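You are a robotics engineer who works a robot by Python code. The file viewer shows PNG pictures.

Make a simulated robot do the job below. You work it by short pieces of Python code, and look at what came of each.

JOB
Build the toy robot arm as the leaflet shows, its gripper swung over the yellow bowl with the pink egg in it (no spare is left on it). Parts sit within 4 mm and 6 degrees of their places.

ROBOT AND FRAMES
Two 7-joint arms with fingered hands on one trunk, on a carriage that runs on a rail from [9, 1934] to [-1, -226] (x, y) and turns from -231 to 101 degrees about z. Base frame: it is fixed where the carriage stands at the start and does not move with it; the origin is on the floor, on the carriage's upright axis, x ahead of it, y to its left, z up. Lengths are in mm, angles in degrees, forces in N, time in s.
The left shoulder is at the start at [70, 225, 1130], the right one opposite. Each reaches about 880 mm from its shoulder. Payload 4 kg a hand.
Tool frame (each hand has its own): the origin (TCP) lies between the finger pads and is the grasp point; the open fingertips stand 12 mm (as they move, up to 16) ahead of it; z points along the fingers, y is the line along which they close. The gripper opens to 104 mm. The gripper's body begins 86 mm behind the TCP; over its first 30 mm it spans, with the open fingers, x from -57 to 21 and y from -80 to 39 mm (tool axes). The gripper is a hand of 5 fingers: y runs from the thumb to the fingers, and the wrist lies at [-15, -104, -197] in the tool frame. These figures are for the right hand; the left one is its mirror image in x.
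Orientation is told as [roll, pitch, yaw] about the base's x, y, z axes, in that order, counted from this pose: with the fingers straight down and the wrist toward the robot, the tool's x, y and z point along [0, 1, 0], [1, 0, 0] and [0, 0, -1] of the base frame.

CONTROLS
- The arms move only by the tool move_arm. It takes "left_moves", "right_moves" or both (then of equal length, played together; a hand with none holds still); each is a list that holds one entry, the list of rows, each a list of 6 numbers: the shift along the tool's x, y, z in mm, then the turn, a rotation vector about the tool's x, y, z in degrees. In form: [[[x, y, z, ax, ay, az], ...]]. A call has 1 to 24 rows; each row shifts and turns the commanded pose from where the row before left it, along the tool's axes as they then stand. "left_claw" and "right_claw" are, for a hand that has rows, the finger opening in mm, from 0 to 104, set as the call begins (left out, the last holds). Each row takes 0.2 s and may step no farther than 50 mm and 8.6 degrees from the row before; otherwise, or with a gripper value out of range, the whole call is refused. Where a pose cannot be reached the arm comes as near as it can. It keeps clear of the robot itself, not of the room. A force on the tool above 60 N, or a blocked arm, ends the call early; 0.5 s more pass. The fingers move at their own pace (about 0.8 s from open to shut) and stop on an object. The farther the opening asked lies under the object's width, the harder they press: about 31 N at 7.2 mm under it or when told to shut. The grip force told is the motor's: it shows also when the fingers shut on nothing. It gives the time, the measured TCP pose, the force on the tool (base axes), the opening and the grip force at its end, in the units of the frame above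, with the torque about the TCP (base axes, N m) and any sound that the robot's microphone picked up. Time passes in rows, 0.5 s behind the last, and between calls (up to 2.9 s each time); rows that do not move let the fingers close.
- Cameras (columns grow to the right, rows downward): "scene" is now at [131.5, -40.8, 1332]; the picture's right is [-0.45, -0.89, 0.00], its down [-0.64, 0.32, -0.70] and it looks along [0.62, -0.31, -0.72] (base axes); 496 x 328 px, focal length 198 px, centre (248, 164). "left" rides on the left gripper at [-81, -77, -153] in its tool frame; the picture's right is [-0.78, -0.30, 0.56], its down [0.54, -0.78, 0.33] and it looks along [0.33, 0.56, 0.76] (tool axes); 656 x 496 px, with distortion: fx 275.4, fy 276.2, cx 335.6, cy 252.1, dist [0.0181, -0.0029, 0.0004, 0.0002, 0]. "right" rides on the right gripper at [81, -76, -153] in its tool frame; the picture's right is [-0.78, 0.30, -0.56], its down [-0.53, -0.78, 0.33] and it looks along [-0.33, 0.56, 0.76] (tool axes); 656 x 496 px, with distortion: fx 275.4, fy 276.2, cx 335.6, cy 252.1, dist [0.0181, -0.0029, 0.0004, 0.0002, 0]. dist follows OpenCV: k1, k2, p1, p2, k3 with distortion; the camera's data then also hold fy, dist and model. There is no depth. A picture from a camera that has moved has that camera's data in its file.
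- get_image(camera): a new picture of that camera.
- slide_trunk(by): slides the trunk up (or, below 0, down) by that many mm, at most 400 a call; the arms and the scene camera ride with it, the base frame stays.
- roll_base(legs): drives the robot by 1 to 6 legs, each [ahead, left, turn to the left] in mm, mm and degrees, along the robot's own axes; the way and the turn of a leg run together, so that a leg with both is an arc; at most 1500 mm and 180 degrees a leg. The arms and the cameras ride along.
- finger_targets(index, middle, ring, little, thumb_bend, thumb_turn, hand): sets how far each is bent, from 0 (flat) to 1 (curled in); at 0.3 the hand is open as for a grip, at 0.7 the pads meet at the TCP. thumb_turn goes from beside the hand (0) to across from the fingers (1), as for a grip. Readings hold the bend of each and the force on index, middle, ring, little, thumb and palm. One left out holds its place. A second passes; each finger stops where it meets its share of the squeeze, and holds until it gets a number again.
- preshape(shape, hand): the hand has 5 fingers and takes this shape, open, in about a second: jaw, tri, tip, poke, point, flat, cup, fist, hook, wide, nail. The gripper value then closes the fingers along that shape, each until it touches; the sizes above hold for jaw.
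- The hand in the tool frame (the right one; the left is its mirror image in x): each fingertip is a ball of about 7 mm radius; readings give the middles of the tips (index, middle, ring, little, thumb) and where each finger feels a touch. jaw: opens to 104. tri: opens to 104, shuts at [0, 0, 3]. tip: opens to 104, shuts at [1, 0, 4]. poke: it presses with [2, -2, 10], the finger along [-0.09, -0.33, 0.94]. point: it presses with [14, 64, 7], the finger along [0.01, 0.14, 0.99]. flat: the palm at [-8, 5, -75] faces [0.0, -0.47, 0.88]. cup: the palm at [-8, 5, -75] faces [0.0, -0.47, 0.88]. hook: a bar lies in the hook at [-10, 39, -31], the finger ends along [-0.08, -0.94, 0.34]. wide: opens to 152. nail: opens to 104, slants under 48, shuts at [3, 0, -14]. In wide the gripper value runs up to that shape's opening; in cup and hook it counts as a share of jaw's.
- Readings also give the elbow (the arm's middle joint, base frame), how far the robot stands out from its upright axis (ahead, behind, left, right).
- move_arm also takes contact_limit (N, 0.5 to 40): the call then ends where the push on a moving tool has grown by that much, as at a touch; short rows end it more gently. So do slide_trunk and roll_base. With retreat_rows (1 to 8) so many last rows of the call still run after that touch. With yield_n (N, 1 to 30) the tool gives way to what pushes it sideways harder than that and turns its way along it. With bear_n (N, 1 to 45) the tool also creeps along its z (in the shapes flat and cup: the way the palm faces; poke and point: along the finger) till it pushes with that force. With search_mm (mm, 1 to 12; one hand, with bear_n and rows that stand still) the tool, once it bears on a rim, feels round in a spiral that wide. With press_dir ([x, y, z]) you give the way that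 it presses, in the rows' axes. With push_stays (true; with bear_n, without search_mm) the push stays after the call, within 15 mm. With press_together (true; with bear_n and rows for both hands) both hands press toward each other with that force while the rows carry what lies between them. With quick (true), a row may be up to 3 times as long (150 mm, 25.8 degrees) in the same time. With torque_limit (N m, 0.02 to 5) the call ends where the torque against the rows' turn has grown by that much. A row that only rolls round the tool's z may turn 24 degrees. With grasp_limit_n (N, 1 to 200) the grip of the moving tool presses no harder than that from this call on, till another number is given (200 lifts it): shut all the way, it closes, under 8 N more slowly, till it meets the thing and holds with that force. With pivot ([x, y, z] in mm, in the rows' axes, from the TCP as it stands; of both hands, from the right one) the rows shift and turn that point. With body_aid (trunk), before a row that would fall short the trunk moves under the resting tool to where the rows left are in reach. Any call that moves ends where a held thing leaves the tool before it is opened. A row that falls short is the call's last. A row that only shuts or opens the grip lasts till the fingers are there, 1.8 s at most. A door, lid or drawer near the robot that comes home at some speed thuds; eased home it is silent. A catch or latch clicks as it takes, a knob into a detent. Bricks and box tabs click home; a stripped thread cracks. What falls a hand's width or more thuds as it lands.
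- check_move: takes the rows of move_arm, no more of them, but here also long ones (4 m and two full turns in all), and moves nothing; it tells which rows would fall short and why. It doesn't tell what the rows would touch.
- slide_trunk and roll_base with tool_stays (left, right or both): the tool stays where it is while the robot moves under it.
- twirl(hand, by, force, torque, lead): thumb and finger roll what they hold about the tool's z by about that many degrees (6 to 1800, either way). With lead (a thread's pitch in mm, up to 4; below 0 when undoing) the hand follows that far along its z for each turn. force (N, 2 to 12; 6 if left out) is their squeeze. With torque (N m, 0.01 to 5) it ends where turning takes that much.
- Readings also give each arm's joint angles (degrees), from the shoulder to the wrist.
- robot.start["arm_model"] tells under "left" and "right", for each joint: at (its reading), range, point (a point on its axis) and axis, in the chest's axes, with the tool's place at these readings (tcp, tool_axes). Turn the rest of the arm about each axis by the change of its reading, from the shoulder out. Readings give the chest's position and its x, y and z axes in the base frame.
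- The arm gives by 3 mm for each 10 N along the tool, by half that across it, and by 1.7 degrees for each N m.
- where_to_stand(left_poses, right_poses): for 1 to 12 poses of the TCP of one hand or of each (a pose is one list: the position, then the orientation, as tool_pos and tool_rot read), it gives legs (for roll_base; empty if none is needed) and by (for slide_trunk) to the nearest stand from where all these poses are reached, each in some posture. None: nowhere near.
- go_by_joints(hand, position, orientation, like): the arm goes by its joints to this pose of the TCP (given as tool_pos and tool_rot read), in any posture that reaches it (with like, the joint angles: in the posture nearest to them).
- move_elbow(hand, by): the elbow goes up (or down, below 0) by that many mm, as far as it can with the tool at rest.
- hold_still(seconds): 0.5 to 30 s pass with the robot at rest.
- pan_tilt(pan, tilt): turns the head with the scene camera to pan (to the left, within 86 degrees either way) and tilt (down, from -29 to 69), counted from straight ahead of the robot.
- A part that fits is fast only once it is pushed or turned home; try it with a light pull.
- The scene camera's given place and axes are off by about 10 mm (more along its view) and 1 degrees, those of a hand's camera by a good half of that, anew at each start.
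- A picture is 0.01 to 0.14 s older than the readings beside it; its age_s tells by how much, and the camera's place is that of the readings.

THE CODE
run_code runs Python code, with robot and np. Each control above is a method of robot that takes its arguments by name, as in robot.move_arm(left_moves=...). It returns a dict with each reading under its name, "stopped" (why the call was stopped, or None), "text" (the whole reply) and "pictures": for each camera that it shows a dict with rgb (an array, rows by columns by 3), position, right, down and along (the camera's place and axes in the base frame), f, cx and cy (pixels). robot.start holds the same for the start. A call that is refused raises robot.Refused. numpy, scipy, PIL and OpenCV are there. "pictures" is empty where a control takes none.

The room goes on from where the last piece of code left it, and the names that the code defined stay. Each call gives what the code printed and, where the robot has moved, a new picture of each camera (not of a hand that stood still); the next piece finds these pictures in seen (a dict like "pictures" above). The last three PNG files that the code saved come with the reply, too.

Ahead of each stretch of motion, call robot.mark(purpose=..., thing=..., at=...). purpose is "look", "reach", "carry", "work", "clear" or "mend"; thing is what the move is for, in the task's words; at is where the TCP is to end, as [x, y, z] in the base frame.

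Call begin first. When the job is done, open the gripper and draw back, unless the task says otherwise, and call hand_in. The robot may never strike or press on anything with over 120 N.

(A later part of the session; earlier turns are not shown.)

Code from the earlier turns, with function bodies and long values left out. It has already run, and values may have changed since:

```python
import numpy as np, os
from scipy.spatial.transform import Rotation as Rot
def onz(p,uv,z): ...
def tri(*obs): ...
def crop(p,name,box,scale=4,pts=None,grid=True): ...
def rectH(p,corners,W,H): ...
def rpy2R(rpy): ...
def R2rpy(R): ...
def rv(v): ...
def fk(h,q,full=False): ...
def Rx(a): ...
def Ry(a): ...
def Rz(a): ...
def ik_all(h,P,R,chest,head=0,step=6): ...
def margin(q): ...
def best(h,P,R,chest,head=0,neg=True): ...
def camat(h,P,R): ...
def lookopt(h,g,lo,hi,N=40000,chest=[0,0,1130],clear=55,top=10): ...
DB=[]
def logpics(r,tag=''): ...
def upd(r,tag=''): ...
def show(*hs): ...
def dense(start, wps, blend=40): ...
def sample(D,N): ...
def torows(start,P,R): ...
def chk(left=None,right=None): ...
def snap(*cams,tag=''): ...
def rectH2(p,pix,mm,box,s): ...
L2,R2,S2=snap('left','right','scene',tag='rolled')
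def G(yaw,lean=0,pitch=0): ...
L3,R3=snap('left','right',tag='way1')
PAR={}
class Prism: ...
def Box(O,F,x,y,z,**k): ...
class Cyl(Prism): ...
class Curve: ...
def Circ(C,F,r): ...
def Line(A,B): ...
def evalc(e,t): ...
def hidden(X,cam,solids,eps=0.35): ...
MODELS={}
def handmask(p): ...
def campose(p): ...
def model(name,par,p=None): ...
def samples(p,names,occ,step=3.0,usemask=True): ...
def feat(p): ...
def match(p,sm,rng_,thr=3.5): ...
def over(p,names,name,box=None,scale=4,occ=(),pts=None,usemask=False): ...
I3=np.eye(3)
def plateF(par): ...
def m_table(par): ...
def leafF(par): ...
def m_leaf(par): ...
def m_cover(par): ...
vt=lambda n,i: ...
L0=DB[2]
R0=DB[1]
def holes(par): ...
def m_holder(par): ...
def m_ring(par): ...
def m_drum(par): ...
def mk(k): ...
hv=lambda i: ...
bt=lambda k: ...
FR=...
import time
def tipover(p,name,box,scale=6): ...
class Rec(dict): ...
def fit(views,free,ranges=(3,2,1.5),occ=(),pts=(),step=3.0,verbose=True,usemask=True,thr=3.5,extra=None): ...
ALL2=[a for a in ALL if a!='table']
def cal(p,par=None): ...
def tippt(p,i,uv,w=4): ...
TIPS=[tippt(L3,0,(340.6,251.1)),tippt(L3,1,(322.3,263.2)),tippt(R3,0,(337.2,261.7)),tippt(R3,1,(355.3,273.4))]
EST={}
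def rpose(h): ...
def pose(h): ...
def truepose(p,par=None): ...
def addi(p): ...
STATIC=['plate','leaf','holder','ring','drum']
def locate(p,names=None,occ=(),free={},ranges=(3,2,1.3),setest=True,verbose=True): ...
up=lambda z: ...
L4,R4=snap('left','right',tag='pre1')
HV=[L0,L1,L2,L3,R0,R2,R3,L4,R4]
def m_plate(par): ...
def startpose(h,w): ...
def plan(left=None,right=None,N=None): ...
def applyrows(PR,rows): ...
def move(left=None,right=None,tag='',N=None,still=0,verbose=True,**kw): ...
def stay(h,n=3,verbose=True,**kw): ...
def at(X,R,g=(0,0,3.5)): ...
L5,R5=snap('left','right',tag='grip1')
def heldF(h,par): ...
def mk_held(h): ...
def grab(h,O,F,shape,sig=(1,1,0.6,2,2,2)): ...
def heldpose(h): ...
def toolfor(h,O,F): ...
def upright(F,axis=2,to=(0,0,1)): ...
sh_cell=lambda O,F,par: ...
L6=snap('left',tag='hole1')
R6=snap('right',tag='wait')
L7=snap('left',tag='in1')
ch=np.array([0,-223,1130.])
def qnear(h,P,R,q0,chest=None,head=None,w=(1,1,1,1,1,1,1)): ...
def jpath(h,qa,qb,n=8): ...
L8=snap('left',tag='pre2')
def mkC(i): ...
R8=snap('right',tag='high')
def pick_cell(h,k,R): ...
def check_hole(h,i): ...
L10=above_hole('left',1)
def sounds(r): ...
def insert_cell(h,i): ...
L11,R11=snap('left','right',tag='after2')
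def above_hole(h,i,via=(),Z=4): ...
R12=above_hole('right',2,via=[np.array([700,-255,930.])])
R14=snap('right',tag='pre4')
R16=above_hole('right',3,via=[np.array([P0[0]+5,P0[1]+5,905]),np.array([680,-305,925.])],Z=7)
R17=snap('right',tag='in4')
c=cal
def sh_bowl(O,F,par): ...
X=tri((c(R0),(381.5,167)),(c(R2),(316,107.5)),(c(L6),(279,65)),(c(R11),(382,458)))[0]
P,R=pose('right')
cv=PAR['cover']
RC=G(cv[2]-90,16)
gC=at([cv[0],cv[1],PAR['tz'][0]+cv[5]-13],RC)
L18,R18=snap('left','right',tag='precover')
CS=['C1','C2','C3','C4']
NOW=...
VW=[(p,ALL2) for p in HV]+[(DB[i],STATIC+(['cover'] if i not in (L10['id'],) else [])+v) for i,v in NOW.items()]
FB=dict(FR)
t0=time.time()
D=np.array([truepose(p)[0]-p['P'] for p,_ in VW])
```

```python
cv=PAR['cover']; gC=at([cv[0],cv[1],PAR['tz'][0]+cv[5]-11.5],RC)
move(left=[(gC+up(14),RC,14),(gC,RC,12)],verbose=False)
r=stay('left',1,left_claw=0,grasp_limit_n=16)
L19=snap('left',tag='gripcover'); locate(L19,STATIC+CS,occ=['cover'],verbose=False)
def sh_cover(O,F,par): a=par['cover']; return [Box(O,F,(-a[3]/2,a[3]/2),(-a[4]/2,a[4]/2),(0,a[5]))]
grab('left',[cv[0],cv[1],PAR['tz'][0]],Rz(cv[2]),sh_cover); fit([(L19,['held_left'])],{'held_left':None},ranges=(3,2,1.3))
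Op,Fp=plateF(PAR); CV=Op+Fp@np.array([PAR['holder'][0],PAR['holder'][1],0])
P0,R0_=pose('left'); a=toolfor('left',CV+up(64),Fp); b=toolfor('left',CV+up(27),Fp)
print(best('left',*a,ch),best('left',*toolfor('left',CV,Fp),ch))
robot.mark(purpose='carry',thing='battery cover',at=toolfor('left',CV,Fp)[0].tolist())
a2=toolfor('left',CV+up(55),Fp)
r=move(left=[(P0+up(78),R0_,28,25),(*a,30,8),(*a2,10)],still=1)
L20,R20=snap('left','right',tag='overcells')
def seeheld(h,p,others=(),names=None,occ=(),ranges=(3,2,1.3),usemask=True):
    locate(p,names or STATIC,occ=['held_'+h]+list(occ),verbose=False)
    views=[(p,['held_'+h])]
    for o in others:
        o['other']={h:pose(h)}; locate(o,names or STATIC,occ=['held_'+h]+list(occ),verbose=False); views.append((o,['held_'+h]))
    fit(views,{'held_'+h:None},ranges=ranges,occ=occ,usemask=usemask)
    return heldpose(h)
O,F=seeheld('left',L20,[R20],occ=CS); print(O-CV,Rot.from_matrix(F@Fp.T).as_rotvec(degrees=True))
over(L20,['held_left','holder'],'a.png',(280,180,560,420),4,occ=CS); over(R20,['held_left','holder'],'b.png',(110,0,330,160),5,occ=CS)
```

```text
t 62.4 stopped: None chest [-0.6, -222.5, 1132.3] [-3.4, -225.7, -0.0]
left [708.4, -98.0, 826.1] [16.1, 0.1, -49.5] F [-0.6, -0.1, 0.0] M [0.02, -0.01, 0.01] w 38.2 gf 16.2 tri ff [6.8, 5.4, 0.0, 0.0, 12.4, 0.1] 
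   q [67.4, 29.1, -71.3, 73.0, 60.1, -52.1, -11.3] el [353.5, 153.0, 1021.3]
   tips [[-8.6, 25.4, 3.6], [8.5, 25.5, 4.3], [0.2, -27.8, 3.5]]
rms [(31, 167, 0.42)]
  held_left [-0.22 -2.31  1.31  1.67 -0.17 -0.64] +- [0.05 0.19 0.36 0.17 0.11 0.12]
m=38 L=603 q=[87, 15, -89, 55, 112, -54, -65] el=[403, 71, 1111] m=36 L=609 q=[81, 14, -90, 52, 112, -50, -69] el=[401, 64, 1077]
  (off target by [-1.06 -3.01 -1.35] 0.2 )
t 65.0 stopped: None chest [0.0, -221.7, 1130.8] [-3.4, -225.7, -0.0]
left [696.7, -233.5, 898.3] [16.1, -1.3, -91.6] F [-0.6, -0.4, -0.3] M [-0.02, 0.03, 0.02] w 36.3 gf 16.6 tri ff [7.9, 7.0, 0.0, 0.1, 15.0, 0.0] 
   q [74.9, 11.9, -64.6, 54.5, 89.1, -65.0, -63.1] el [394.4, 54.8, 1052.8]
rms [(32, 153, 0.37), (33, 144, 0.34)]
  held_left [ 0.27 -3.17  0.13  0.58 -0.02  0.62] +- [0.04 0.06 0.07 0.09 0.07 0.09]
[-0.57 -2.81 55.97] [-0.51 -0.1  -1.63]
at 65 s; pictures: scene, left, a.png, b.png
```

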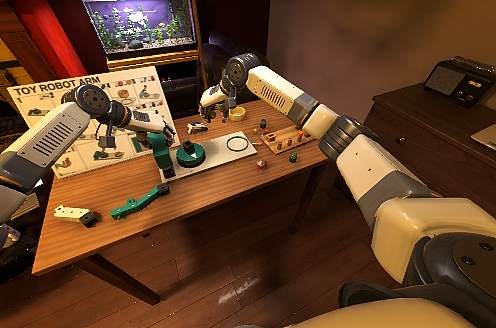

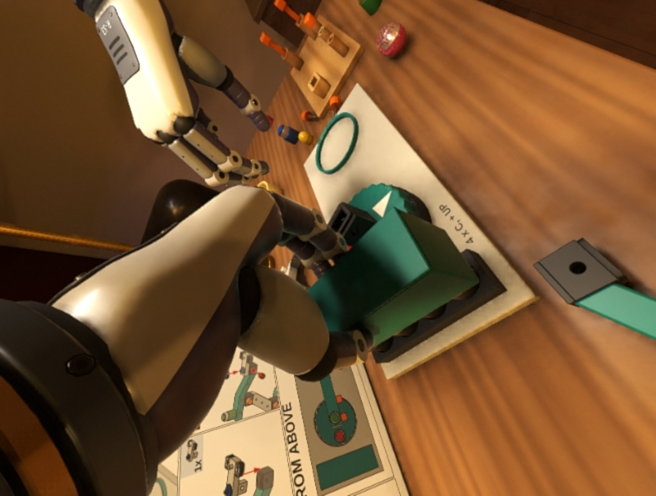

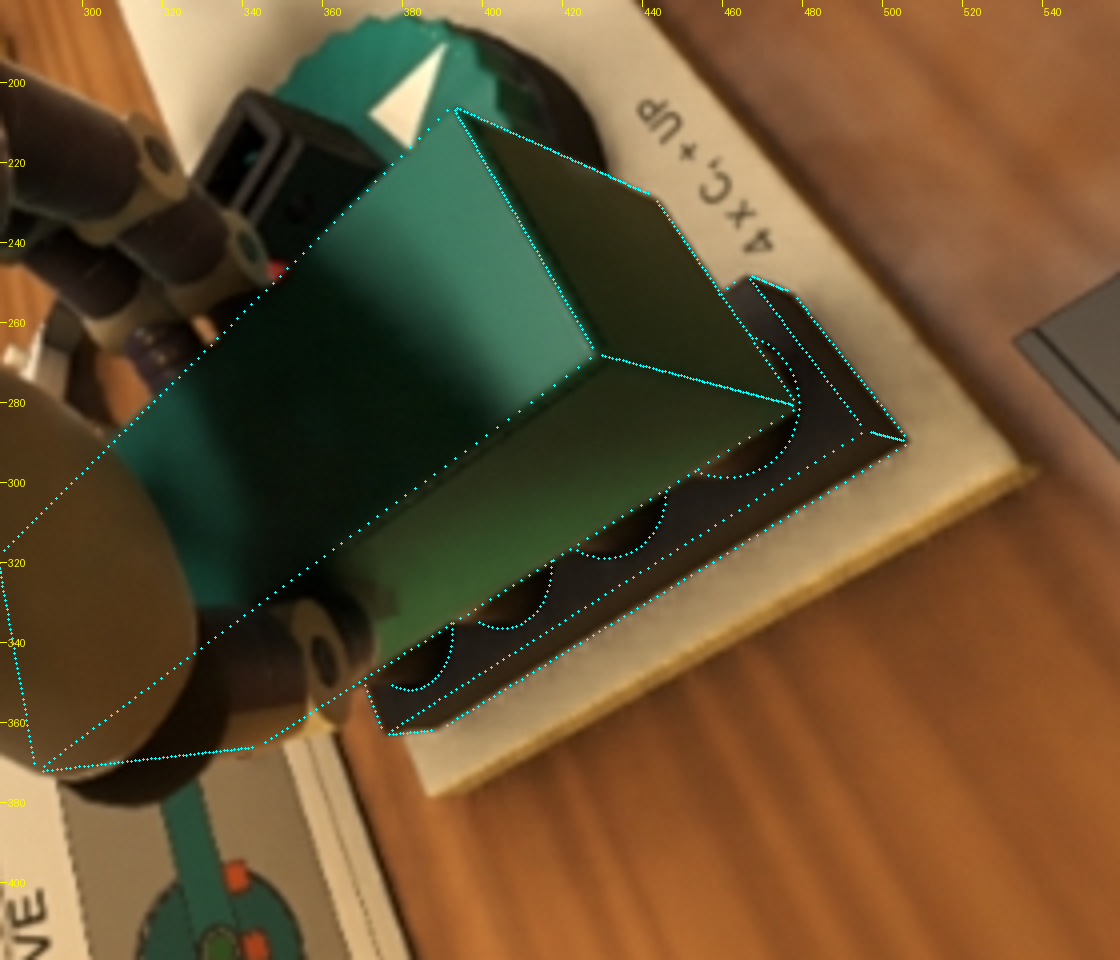

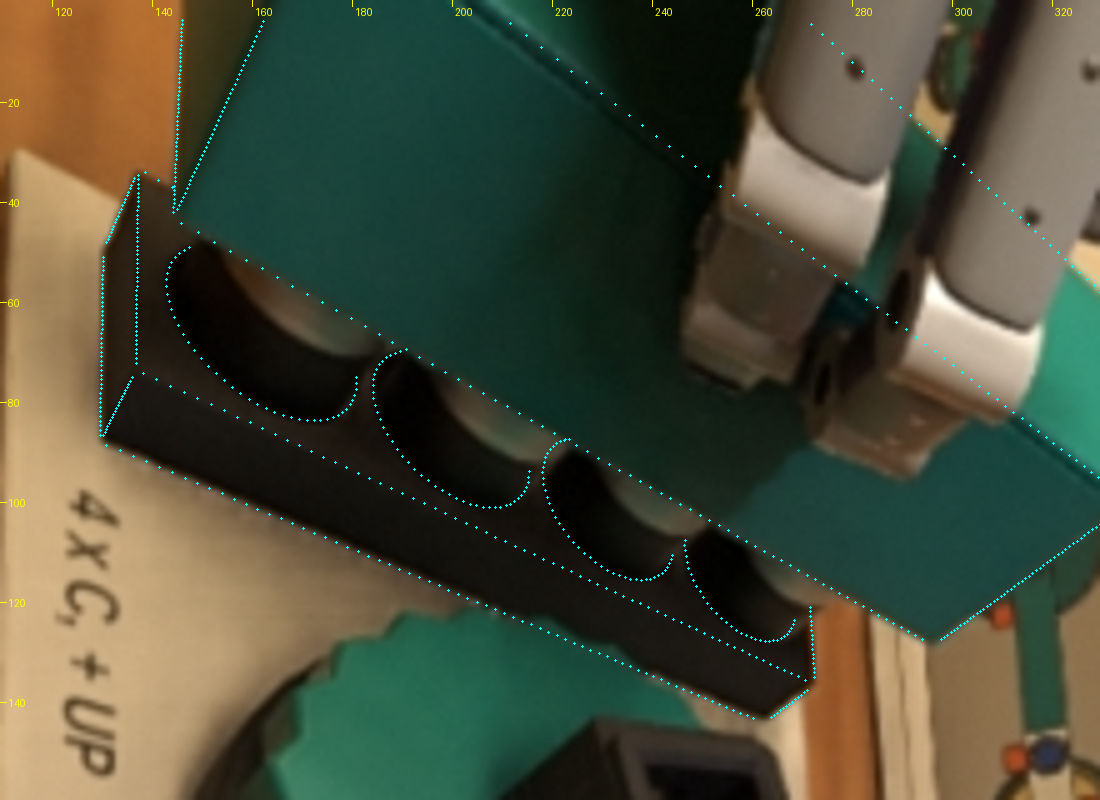

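```python
r=move(left=[(*toolfor('left',CV+up(50),Fp),6,0),(*toolfor('left',CV+up(24),Fp),8)],contact_limit=4)
L21,R21=snap('left','right',tag='overholder')
O,F=seeheld('left',L21,[R21],occ=CS); print(O-CV,Rot.from_matrix(F@Fp.T).as_rotvec(degrees=True))
```

```text
(off target by [ 1.52  1.66 -1.76] 0.5 )
t 67.0 stopped: None chest [-0.1, -221.8, 1130.8] [-3.4, -225.7, -0.0]
left [699.2, -229.8, 865.6] [16.5, -0.7, -90.2] F [0.2, -1.0, -0.1] M [0.02, -0.01, -0.02] w 36.3 gf 16.0 tri ff [7.8, 7.1, 0.0, 0.1, 15.0, 0.1] 
   q [72.1, 12.0, -65.1, 54.2, 87.2, -62.2, -63.4] el [391.7, 57.0, 1035.3]
rms [(34, 141, 0.32), (35, 174, 0.47)]
  held_left [ 0.33 -3.09  0.15  0.51  0.12  0.73] +- [0.04 0.06 0.08 0.09 0.07 0.08]
[ 1.27  1.09 23.57] [-0.16 -0.56 -0.44]
at 67 s; pictures: scene, left
```

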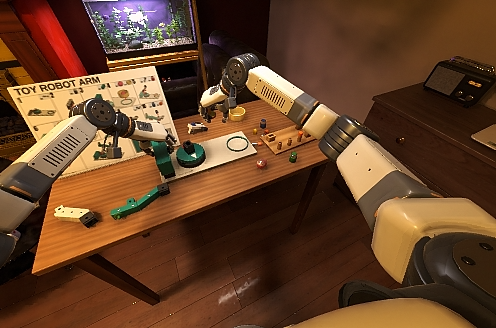

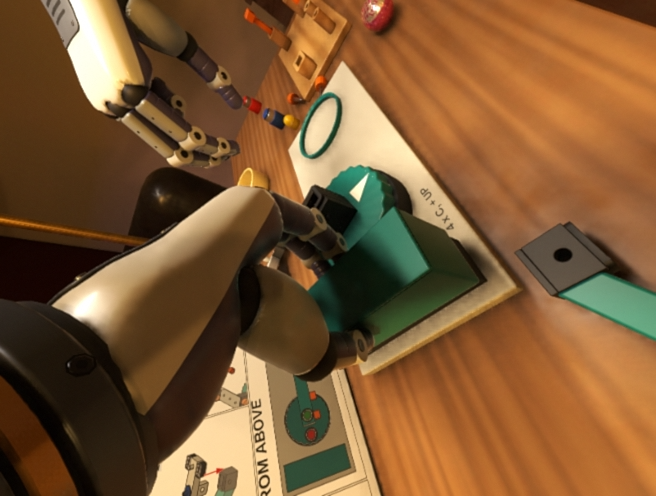

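```python
O,F=heldpose('left'); res=(O-CV)*np.array([0.2,0.2,0])
r=move(left=[(*toolfor('left',CV+res+up(22),Fp),2,0),(*toolfor('left',CV+res+up(-3),Fp),4)],contact_limit=6)
L22,R22=snap('left','right',tag='coverdown')
O,F=seeheld('left',L22,[R22],names=['plate','leaf','ring','drum']); print(O-CV,Rot.from_matrix(F@Fp.T).as_rotvec(degrees=True))
```

```text
>> ['heard: snap']
t 69.3 stopped: None chest [-1.4, -220.8, 1128.3] [-3.4, -225.7, -0.0]
left [698.0, -231.3, 842.3] [15.4, -0.7, -89.7] F [-0.5, 1.7, 3.3] M [0.1, -0.02, 0.0] w 36.7 gf 15.9 tri ff [7.3, 6.9, 0.0, 0.0, 16.7, 0.0] 
   q [71.3, 11.2, -67.1, 51.8, 88.8, -60.3, -64.6] el [391.6, 50.0, 1029.0]
rms [(36, 155, 0.29), (37, 187, 0.37)]
  held_left [ 0.71 -3.48 -0.74  0.83  0.72  0.68] +- [0.04 0.06 0.08 0.09 0.07 0.08]
[ 0.06 -0.22  0.64] [ 0.3  -0.11  0.24]
at 69 s; pictures: scene, left
```

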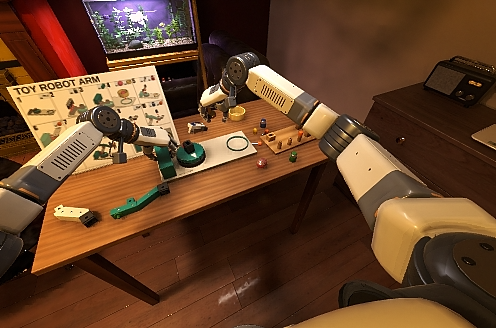

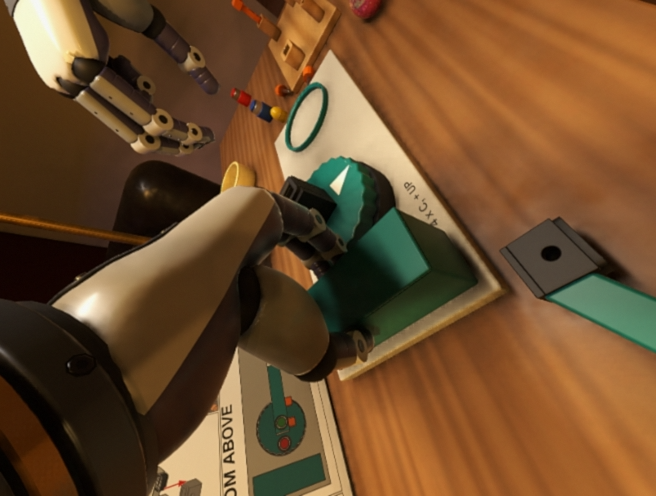

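```python
robot.mark(purpose='work',thing='battery cover (light pull)',at=(pose('left')[0]+up(2)).tolist())
P,R=pose('left'); r=move(left=[(P+up(3.5),R,1.5)],contact_limit=6,still=2); print(r.get('left_mean force'))
```

```text
(off target by [ 0.08  1.04 -3.98] 0.2 )
t 70.4 stopped: None chest [-0.4, -222.7, 1129.3] [-3.4, -225.7, -0.0]
left [697.6, -231.2, 842.6] [15.3, -0.6, -89.7] F [2.6, 0.8, -1.1] M [0.02, -0.03, 0.0] w 36.6 gf 16.5 tri ff [7.6, 7.1, 0.0, 0.0, 15.9, 0.0] 
   q [71.3, 11.4, -67.2, 52.3, 88.6, -60.4, -64.2] el [393.3, 51.4, 1030.4]
[2.74, 1.38, -1.2]
at 70 s; pictures: scene
```

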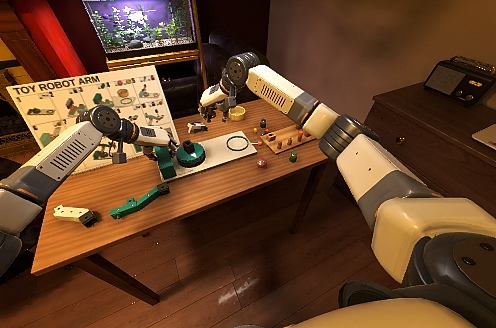

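```python
def brt(p,g=0.6):
    q=dict(p); q['rgb']=(255*(np.asarray(p['rgb'])/255.)**g).astype(np.uint8); return q
crop(brt(R18),'a.png',(140,110,290,250),8)
crop(brt(L10),'b.png',(290,140,430,275),8)
crop(brt(R12),'c.png',(170,360,350,496),7)
```

```text
at 70 s; pictures: a.png, b.png, c.png
```

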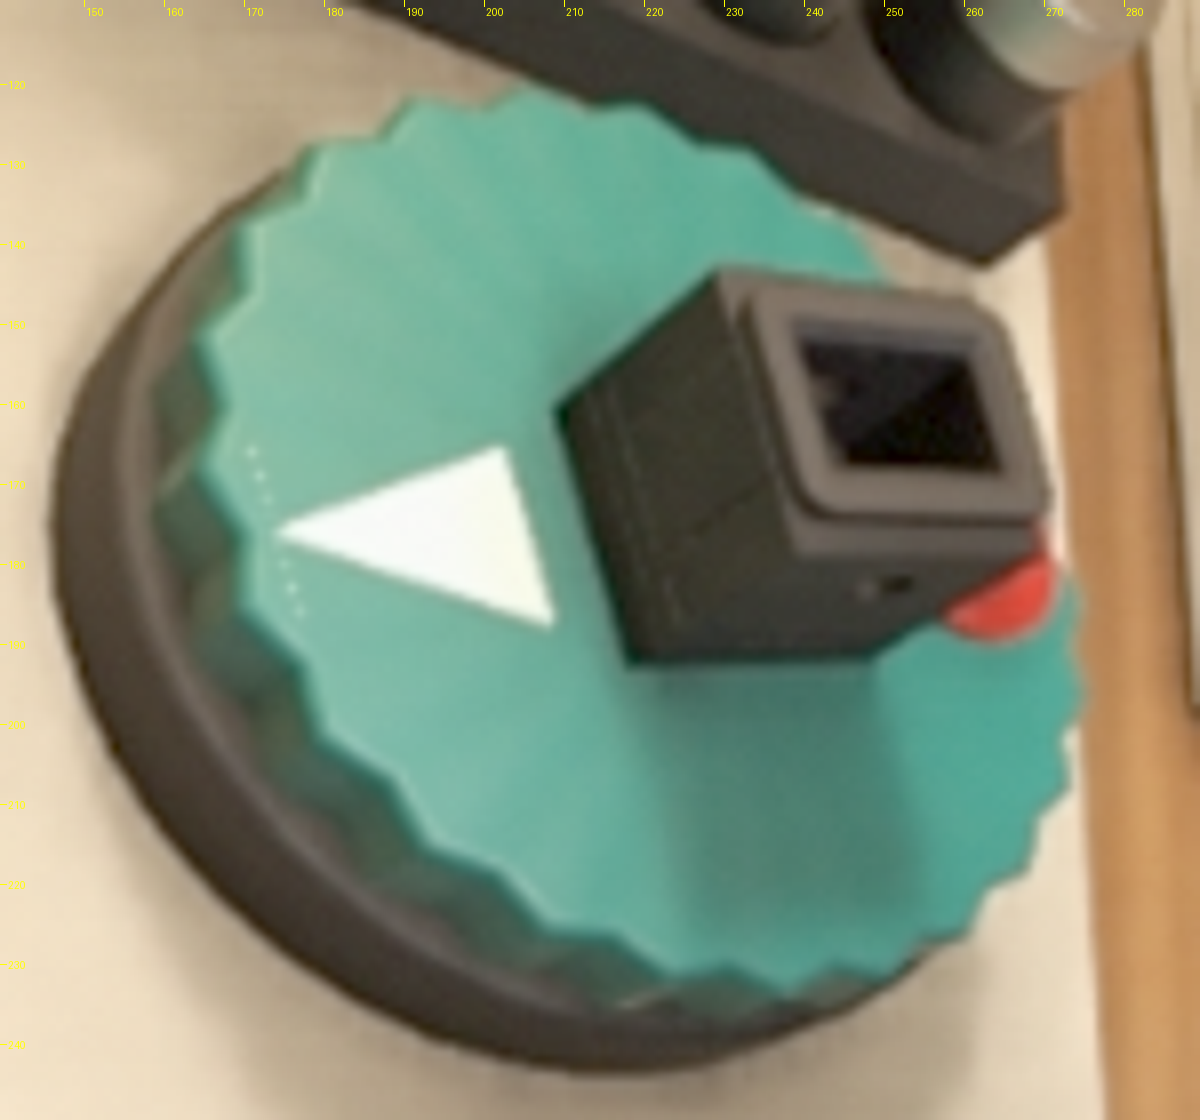

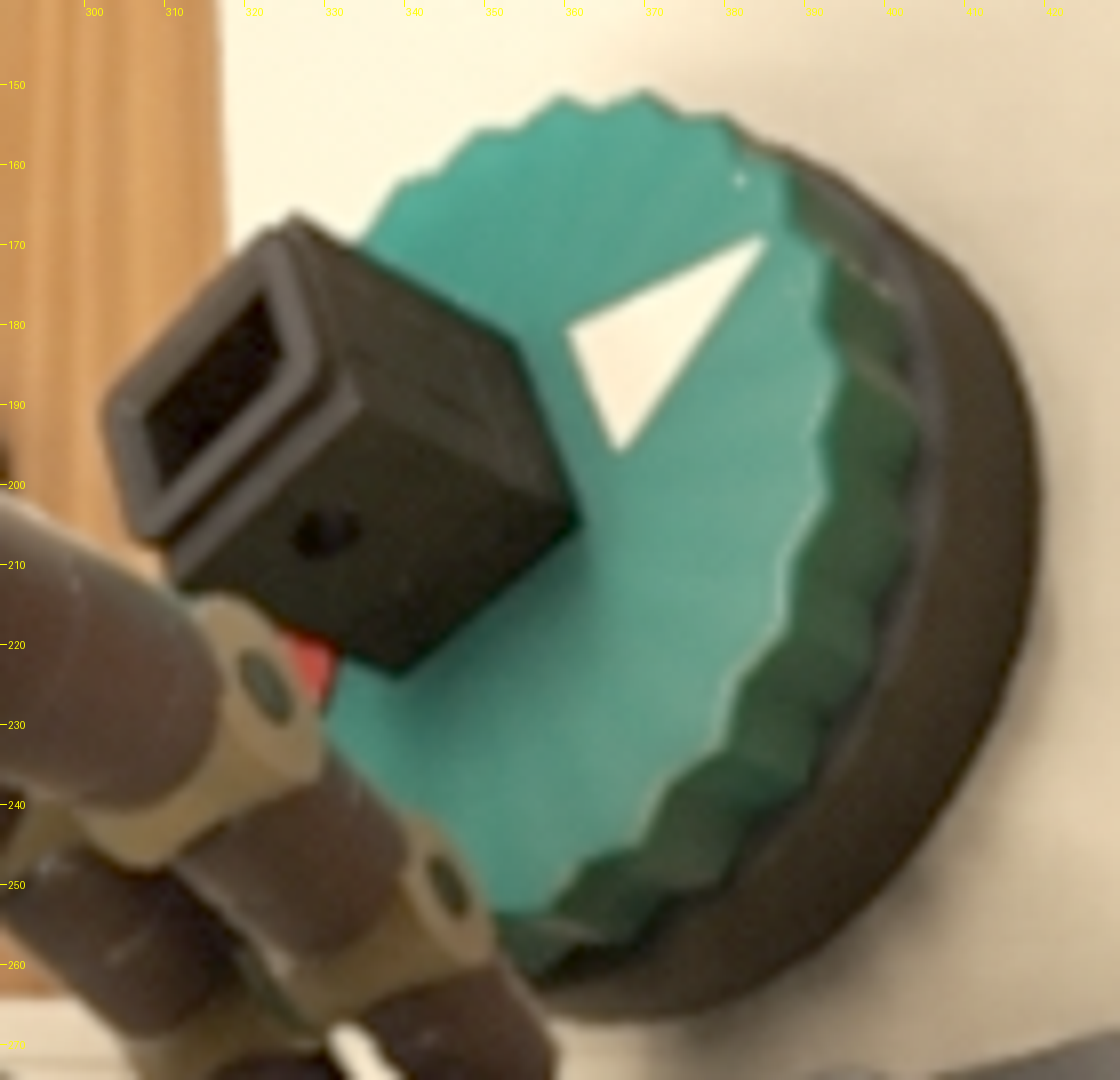

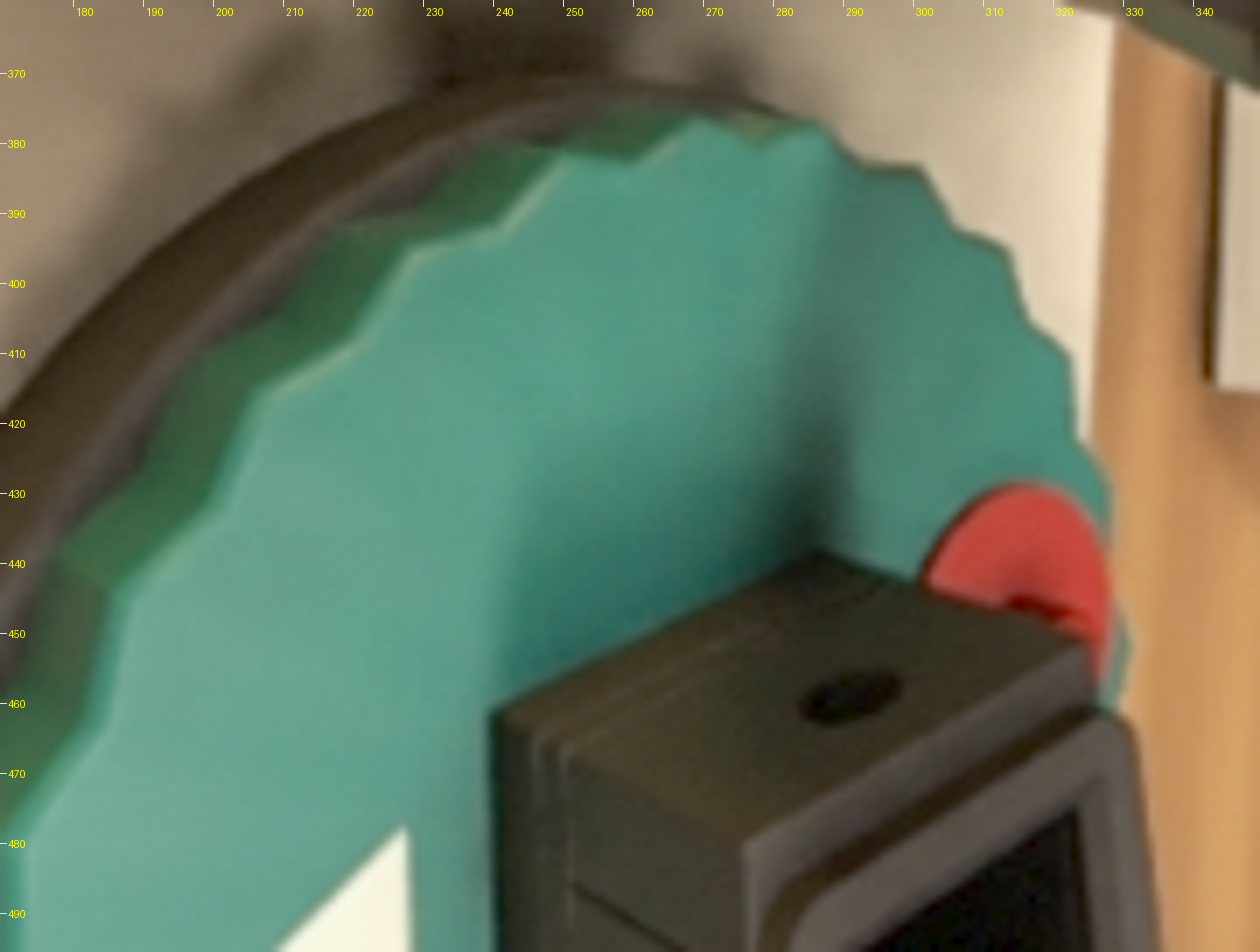

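```python
PAR['tt']=np.array([-165.])
PAR['disc']=np.array([28.,49,23,45,9, -35,11.5,4,9])  # top height, r, arrow base X, tip X, half width, pad X, pad r, peg r, peg h
PAR['sock']=np.array([15.5,14,32,3,14.5,11.5,9.5,6,22,3.3,0]) # half X, half Y, block height, collar h, collar hx, hy, opening hx, hy, hole z, hole r, X offset
def ttF(par):
    O,F=plateF(par);a=par['drum']; return O+F@np.array([a[0],a[1],par['disc'][0]]),Rz(par['tt'][0])
XZ=np.array([[1,0,0],[0,0,1],[0,-1,0.]]).T   # u=X, v=Z, w=-Y
def rectc(O,F,hx,hy,z):
    c=[O+F@np.array([sx*hx,sy*hy,z]) for sx,sy in ((-1,-1),(1,-1),(1,1),(-1,1))]
    return Curve(*[('l',c[i],c[(i+1)%4]) for i in range(4)])
def sh_socket(T,F,par,depth):
    # T: centre of the collar's top
    s=par['sock']
    return [Box(T,F,(-s[0],s[0]),(-s[1],s[1]),(-s[3]-depth,-s[3])),Box(T,F,(-s[4],s[4]),(-s[5],s[5]),(-s[3],0),skip=('bot','side')),rectc(T,F,s[6],s[7],0)]+\
           [Circ(T+F@np.array([0,sg*s[1],s[8]-s[2]-s[3]]),F@XZ,s[9]) for sg in (-1,1)]
def sock1(par):
    O,F=ttF(par);s=par['sock']; return O+F@np.array([s[10],0,s[2]+s[3]]),F
def m_tt(par):
    O,F=ttF(par);d=par['disc']; A=[O+F@np.array(v) for v in ((d[3],0,0),(d[2],d[4],0),(d[2],-d[4],0))]
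    pad=O+F@np.array([d[5],0,0])
    return sh_socket(*sock1(par),par,par['sock'][2])+[Curve(('l',A[0],A[1]),('l',A[1],A[2]),('l',A[2],A[0])),Cyl(O,F,d[1]-1,-12,0,edges=False)]
def m_pad(par):
    O,F=ttF(par);d=par['disc']; pad=O+F@np.array([d[5],0,0]); return [Cyl(pad,F,d[6],0,1.,skip=('bot','side')),Cyl(pad,F,d[7],1,d[8])]
def m_drum(par):
    O,F=plateF(par);a=par['drum']; C=O+F@np.array([a[0],a[1],0])
    return [Cyl(C,F,a[2],0,a[3],skip=('top',)),Cyl(C,F,a[2]-3,a[3],par['disc'][0]-0.5,edges=False)]
MODELS.update(tt=m_tt,pad=m_pad,drum=m_drum)
def T_(f): return lambda par:ttF(par)[0]+ttF(par)[1]@np.array(f(par['disc'],par['sock']),float)
tip=T_(lambda d,s:(d[3],0,0)); ap=T_(lambda d,s:(d[2],d[4],0)); am=T_(lambda d,s:(d[2],-d[4],0))
bc=lambda a,b,c:T_(lambda d,s:(a*s[0]+s[10],b*s[1],c*s[2])); oc=lambda a,b:T_(lambda d,s:(a*s[6]+s[10],b*s[7],s[2]+s[3])); ho=lambda b:T_(lambda d,s:(s[10],b*s[1],s[8]))
pts=[(R18,tip,(173.6,176.1)),(R18,am,(202.4,165.1)),(R18,ap,(208.9,188)),(R18,bc(1,-1,0),(208.5,160.1)),(R18,bc(1,1,0),(218,193)),(R18,bc(-1,1,0),(248.5,191.8)),(R18,bc(1,-1,1),(229.3,143)),(R18,bc(1,1,1),(239.1,178.9)),
(R18,oc(1,-1),(239.5,151.8)),(R18,oc(1,1),(244.5,168.3)),(R18,oc(-1,1),(265.1,169)),(R18,oc(-1,-1),(259.5,153)),(R18,ho(1),(250.1,182.9)),
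(L10,tip,(385.4,168.9)),(L10,ap,(360.1,180.5)),(L10,am,(367,196.5)),(L10,bc(1,-1,0),(362.3,204.8)),(L10,bc(1,1,0),(354,182.3)),(L10,bc(-1,-1,0),(339,224.5)),(L10,bc(1,-1,1),(334.9,189.5)),(L10,bc(1,1,1),(326.4,166)),(L10,ho(-1),(330.3,206)),
(R12,bc(1,-1,0),(239.3,460.9)),(R12,bc(-1,-1,0),(286.4,437.8)),(R12,bc(1,-1,1),(275.8,480.2)),(R12,ho(-1),(291,459.2))]
fit([],dict(tt=None,disc=[0,2,3,4],sock=[0,1,2,3,6,7,8,10]),ranges=(0,),pts=pts)
TV=(L3,L6,L7,L10,L11,R11,R12,R16,R17,R18,R3)
fit([(brt(p),['tt']) for p in TV],dict(tt=None,disc=[0,2,3,4],sock=None),ranges=(1.5,1.2),pts=pts,step=2,occ=['drum'])
fit([(p,['pad']) for p in (L0,L3,L11,L18,R12,R16,R17,R18)],dict(disc=[5,6,7,8]),ranges=(3,2,1.2),step=2,occ=['tt'])
over(brt(R18),['tt','pad'],'a.png',(190,130,290,210),9); over(brt(L11),['tt','pad'],'b.png',(400,0,520,100),8)
print(sock1(PAR)[0],ttF(PAR)[0])
```

```text
rms [('pts', 156, 0.26)]
  tt [-165.14] +- [0.17]
  disc [ 35.54  49.    21.09  45.36   9.49 -35.    11.5    4.     9.  ] +- [0.16 0.18 0.21 0.18]
  sock [14.67 13.66 33.42  2.59 14.5  11.5   9.48  6.54 24.58  3.3   0.02] +- [0.11 0.08 0.23 0.3  0.19 0.16 0.27 0.11]
rms [(8, 157, 0.27), (14, 199, 0.2), (16, 220, 0.21), (20, 189, 0.25), (21, 148, 0.24), (22, 111, 0.32), (23, 185, 0.31), (27, 137, 0.23), (28, 88, 0.26), (30, 226, 0.24), (9, 103, 0.19), ('pts', 52, 0.24)]
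  tt [-165.39] +- [0.07]
  disc [ 35.36  49.    20.9   46.08   9.32 -35.    11.5    4.     9.  ] +- [0.05 0.07 0.28 0.1 ]
  sock [14.74 13.74 33.72  2.73 13.91 12.21 10.11  6.1  24.82  3.54  0.12] +- [0.03 0.03 0.07 0.07 0.09 0.05 0.08 0.05 0.12 0.07 0.03]
rms [(2, 27, 0.42), (8, 25, 0.29), (21, 38, 0.42), (29, 46, 0.45), (23, 41, 0.42), (27, 53, 0.37), (28, 54, 0.48), (30, 13, 0.26)]
  disc [ 35.36  49.    20.9   46.08   9.32 -33.4   11.67   3.53   9.63] +- [0.06 0.04 0.05 0.11]
[ 698.75 -319.6   867.64] [ 698.87 -319.57  831.19]
at 70 s; pictures: a.png, b.png
```

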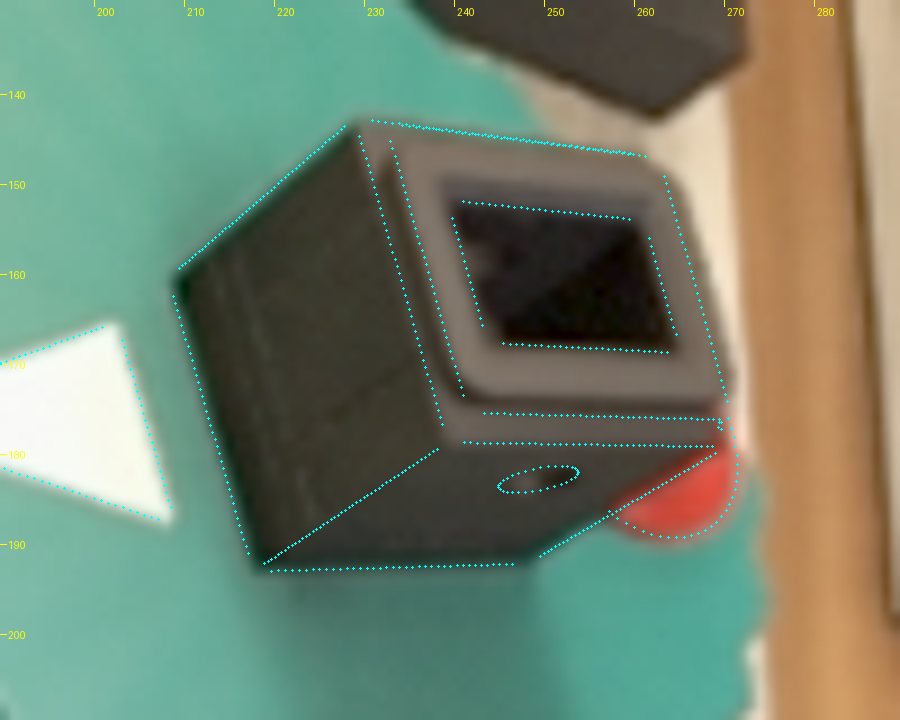

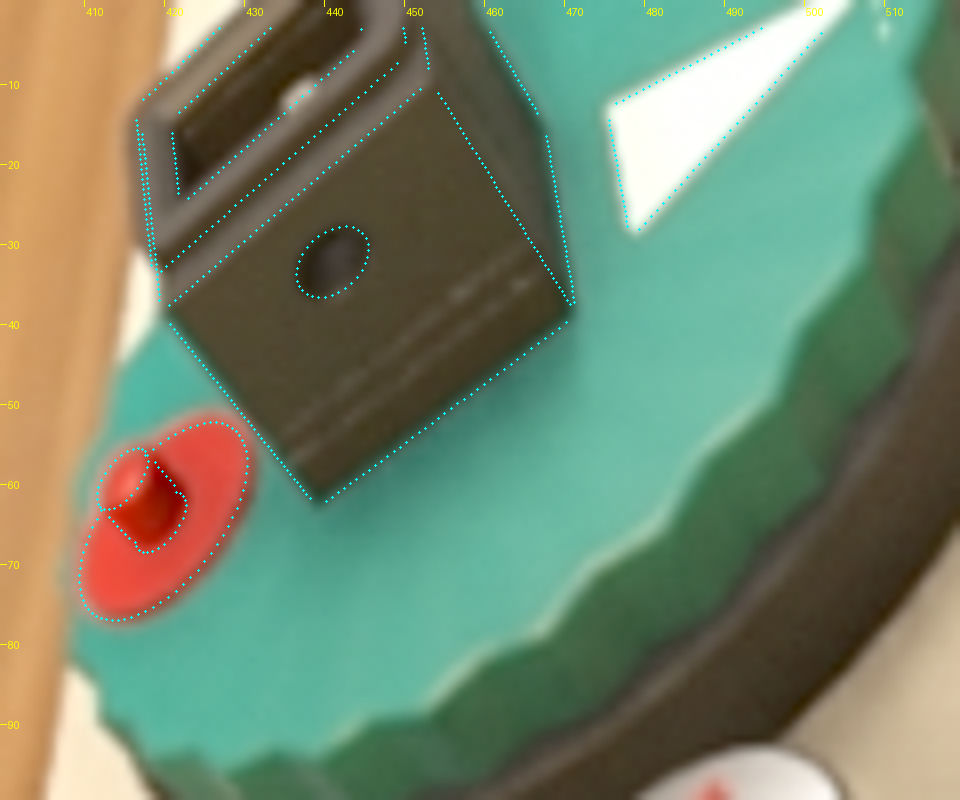

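```python
crop(brt(R12,0.7),'a.png',(55,0,295,280),5)
crop(brt(L3,0.7),'b.png',(300,255,520,470),6)
crop(brt(R11,0.7),'c.png',(195,10,305,185),7)
```

```text
at 70 s; pictures: a.png, b.png, c.png
```

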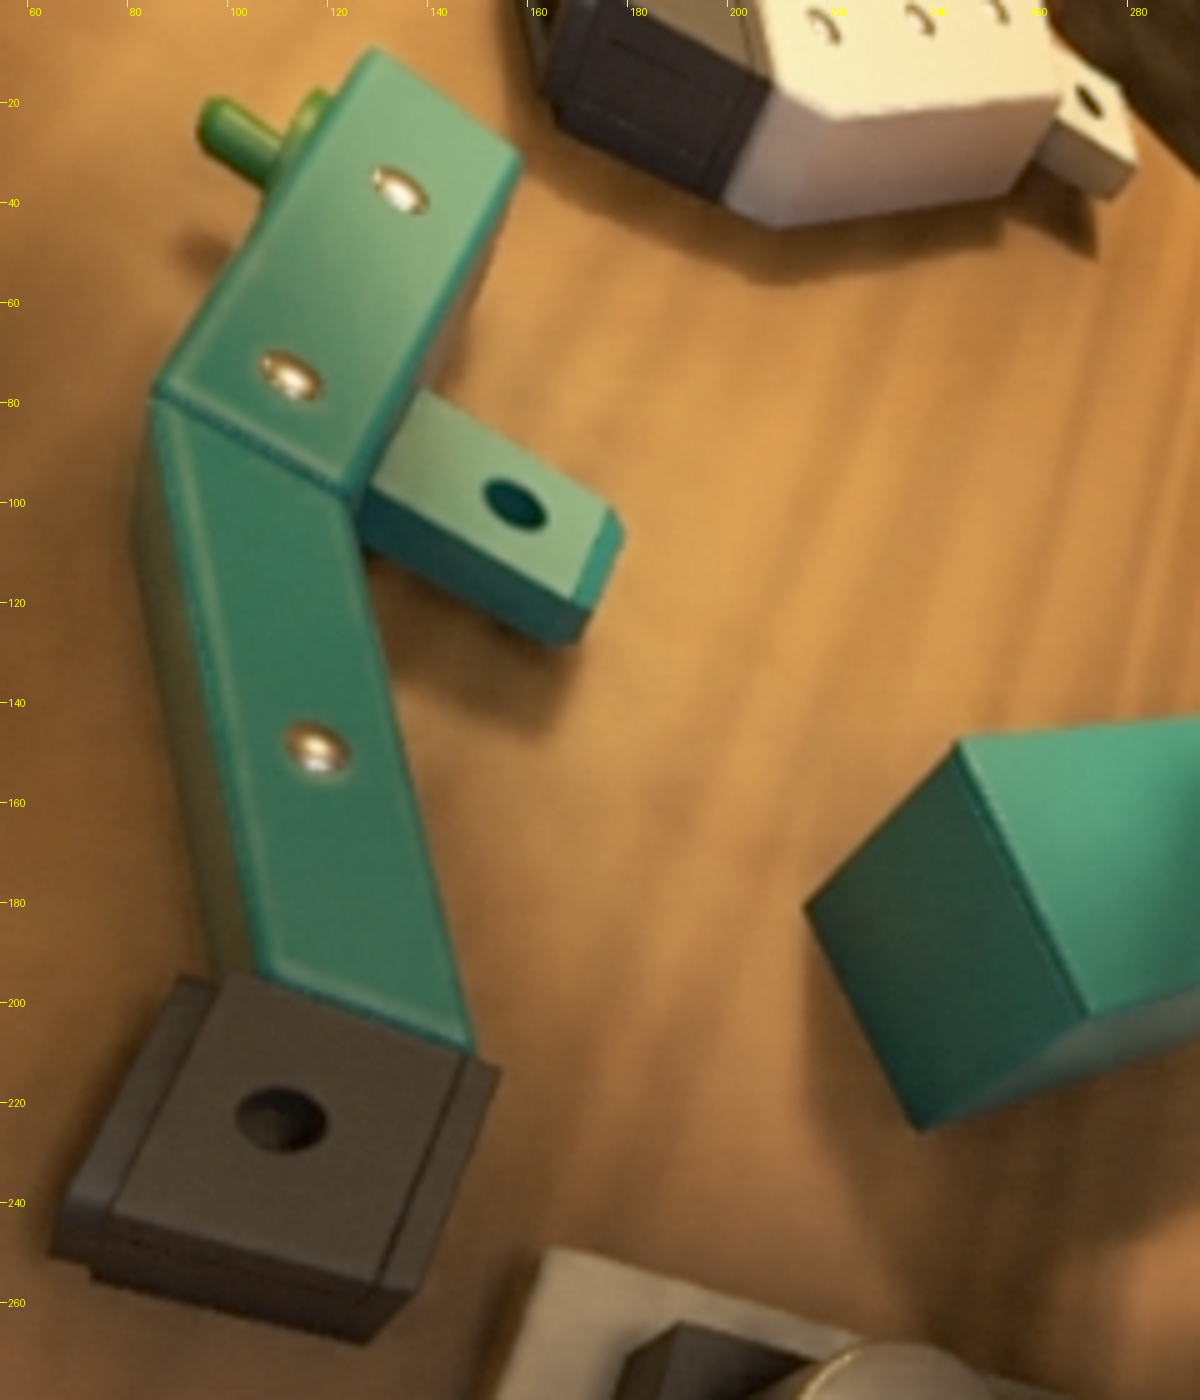

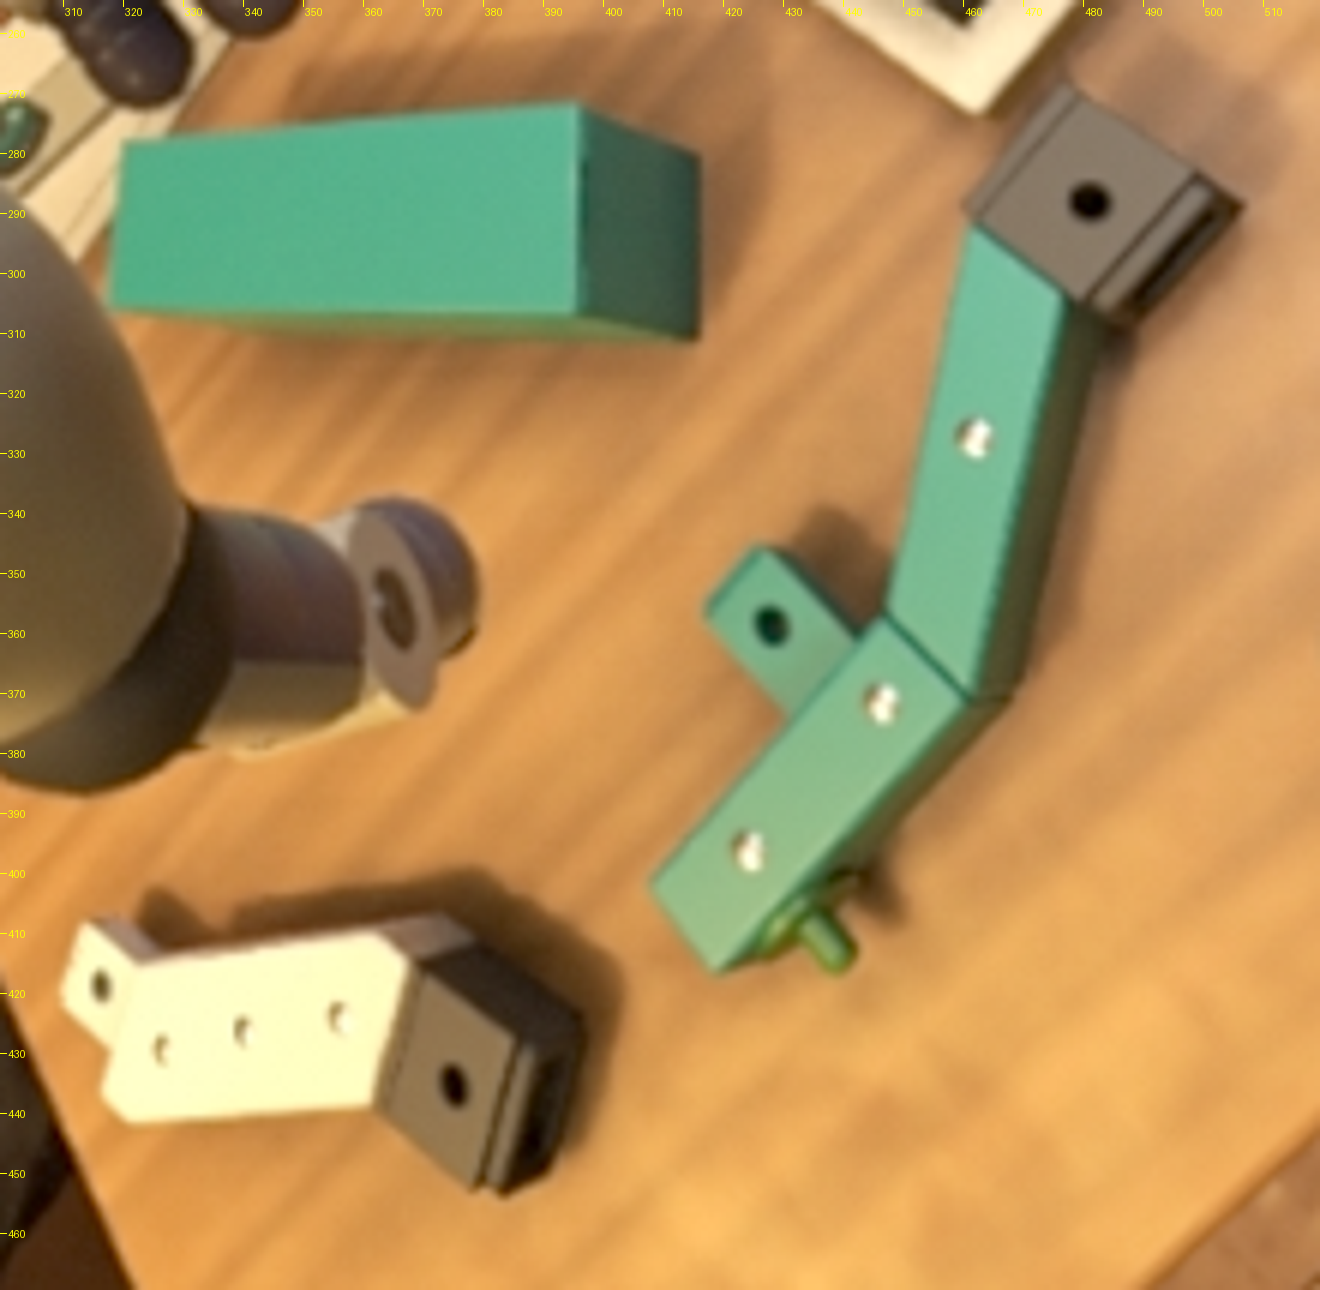

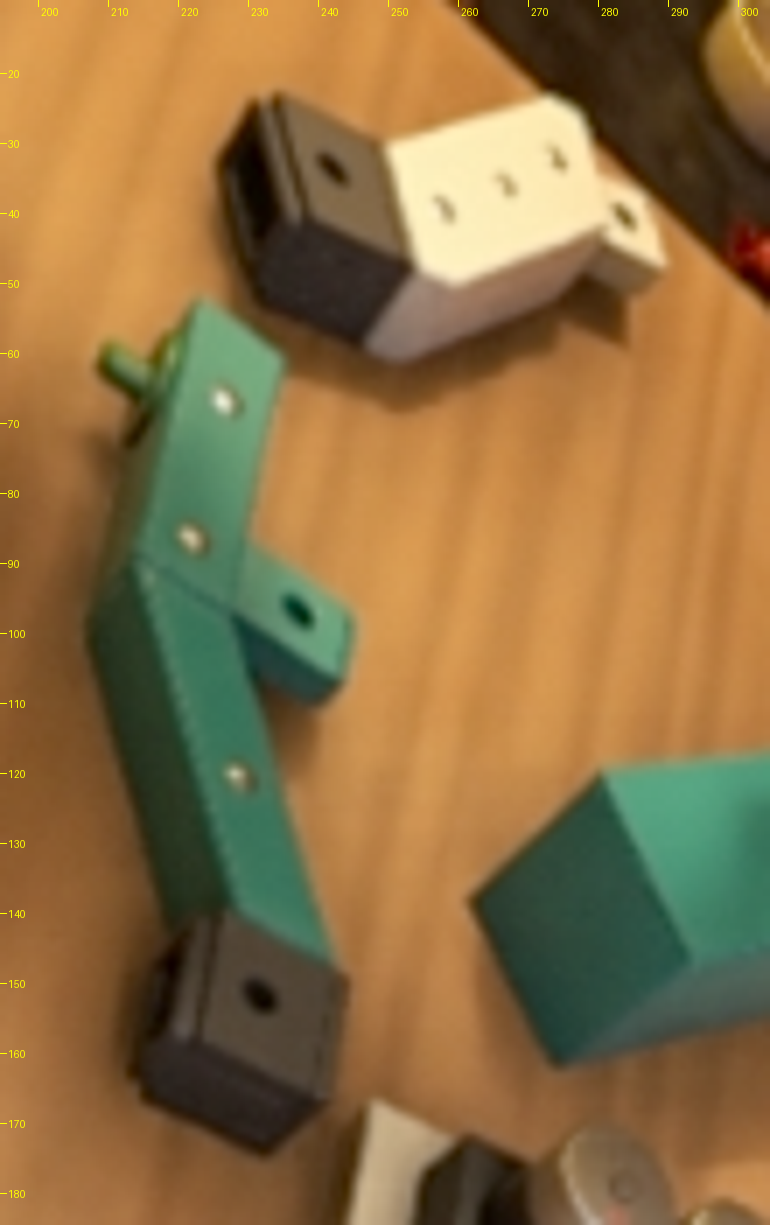

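```python
zt=PAR['tz'][0]+27.4
px=lambda o,s,x,y:(o[0]+x/s-0.5,o[1]+y/s-0.5)
o=(300,255)
for n,(x,y) in dict(lo_sockhole=(454,1086),lo_a=(103,1092),lo_b=(127,1122),lo_c=(374,1104),lo_d=(413,962),lo_e=(380,932),lo_f=(136,963),up_back_bot=(648,884),up_back_top=(716,972),up_mid_bot=(887,613),up_mid_top=(975,702),up_f_bot=(972,224),up_f_top=(1065,291),up_hole=(1090,202)).items():
    print(n,onz(cal(L3),px(o,6,x,y),zt))
print('lo tenon hole',onz(cal(L3),px(o,6,101,986),zt-8.7),'up tenon hole',onz(cal(L3),px(o,6,771,626),zt-8.7),'peg',onz(cal(L3),px(o,6,838,962),zt-13.7))
```

```text
lo_sockhole [579.56  12.89 806.41]
lo_a [634.44  96.17 806.41]
lo_b [625.73  93.45 806.41]
lo_c [588.58  31.76 806.41]
lo_d [600.34   5.59 806.41]
lo_e [609.19   8.56 806.41]
lo_f [647.37  70.4  806.41]
up_back_bot [576.98 -48.14 806.41]
up_back_top [559.25 -48.34 806.41]
up_mid_bot [ 576.62 -119.1   806.41]
up_mid_top [ 557.46 -119.05  806.41]
up_f_bot [ 608.46 -183.24  806.41]
up_f_top [ 589.05 -183.83  806.41]
up_hole [ 595.45 -198.85  806.41]
lo tenon hole [654.96  90.92 797.71] up tenon hole [592.42 -98.27 797.71] peg [548.92 -62.22 792.71]
at 70 s; pictures: none, as the robot has not moved
```

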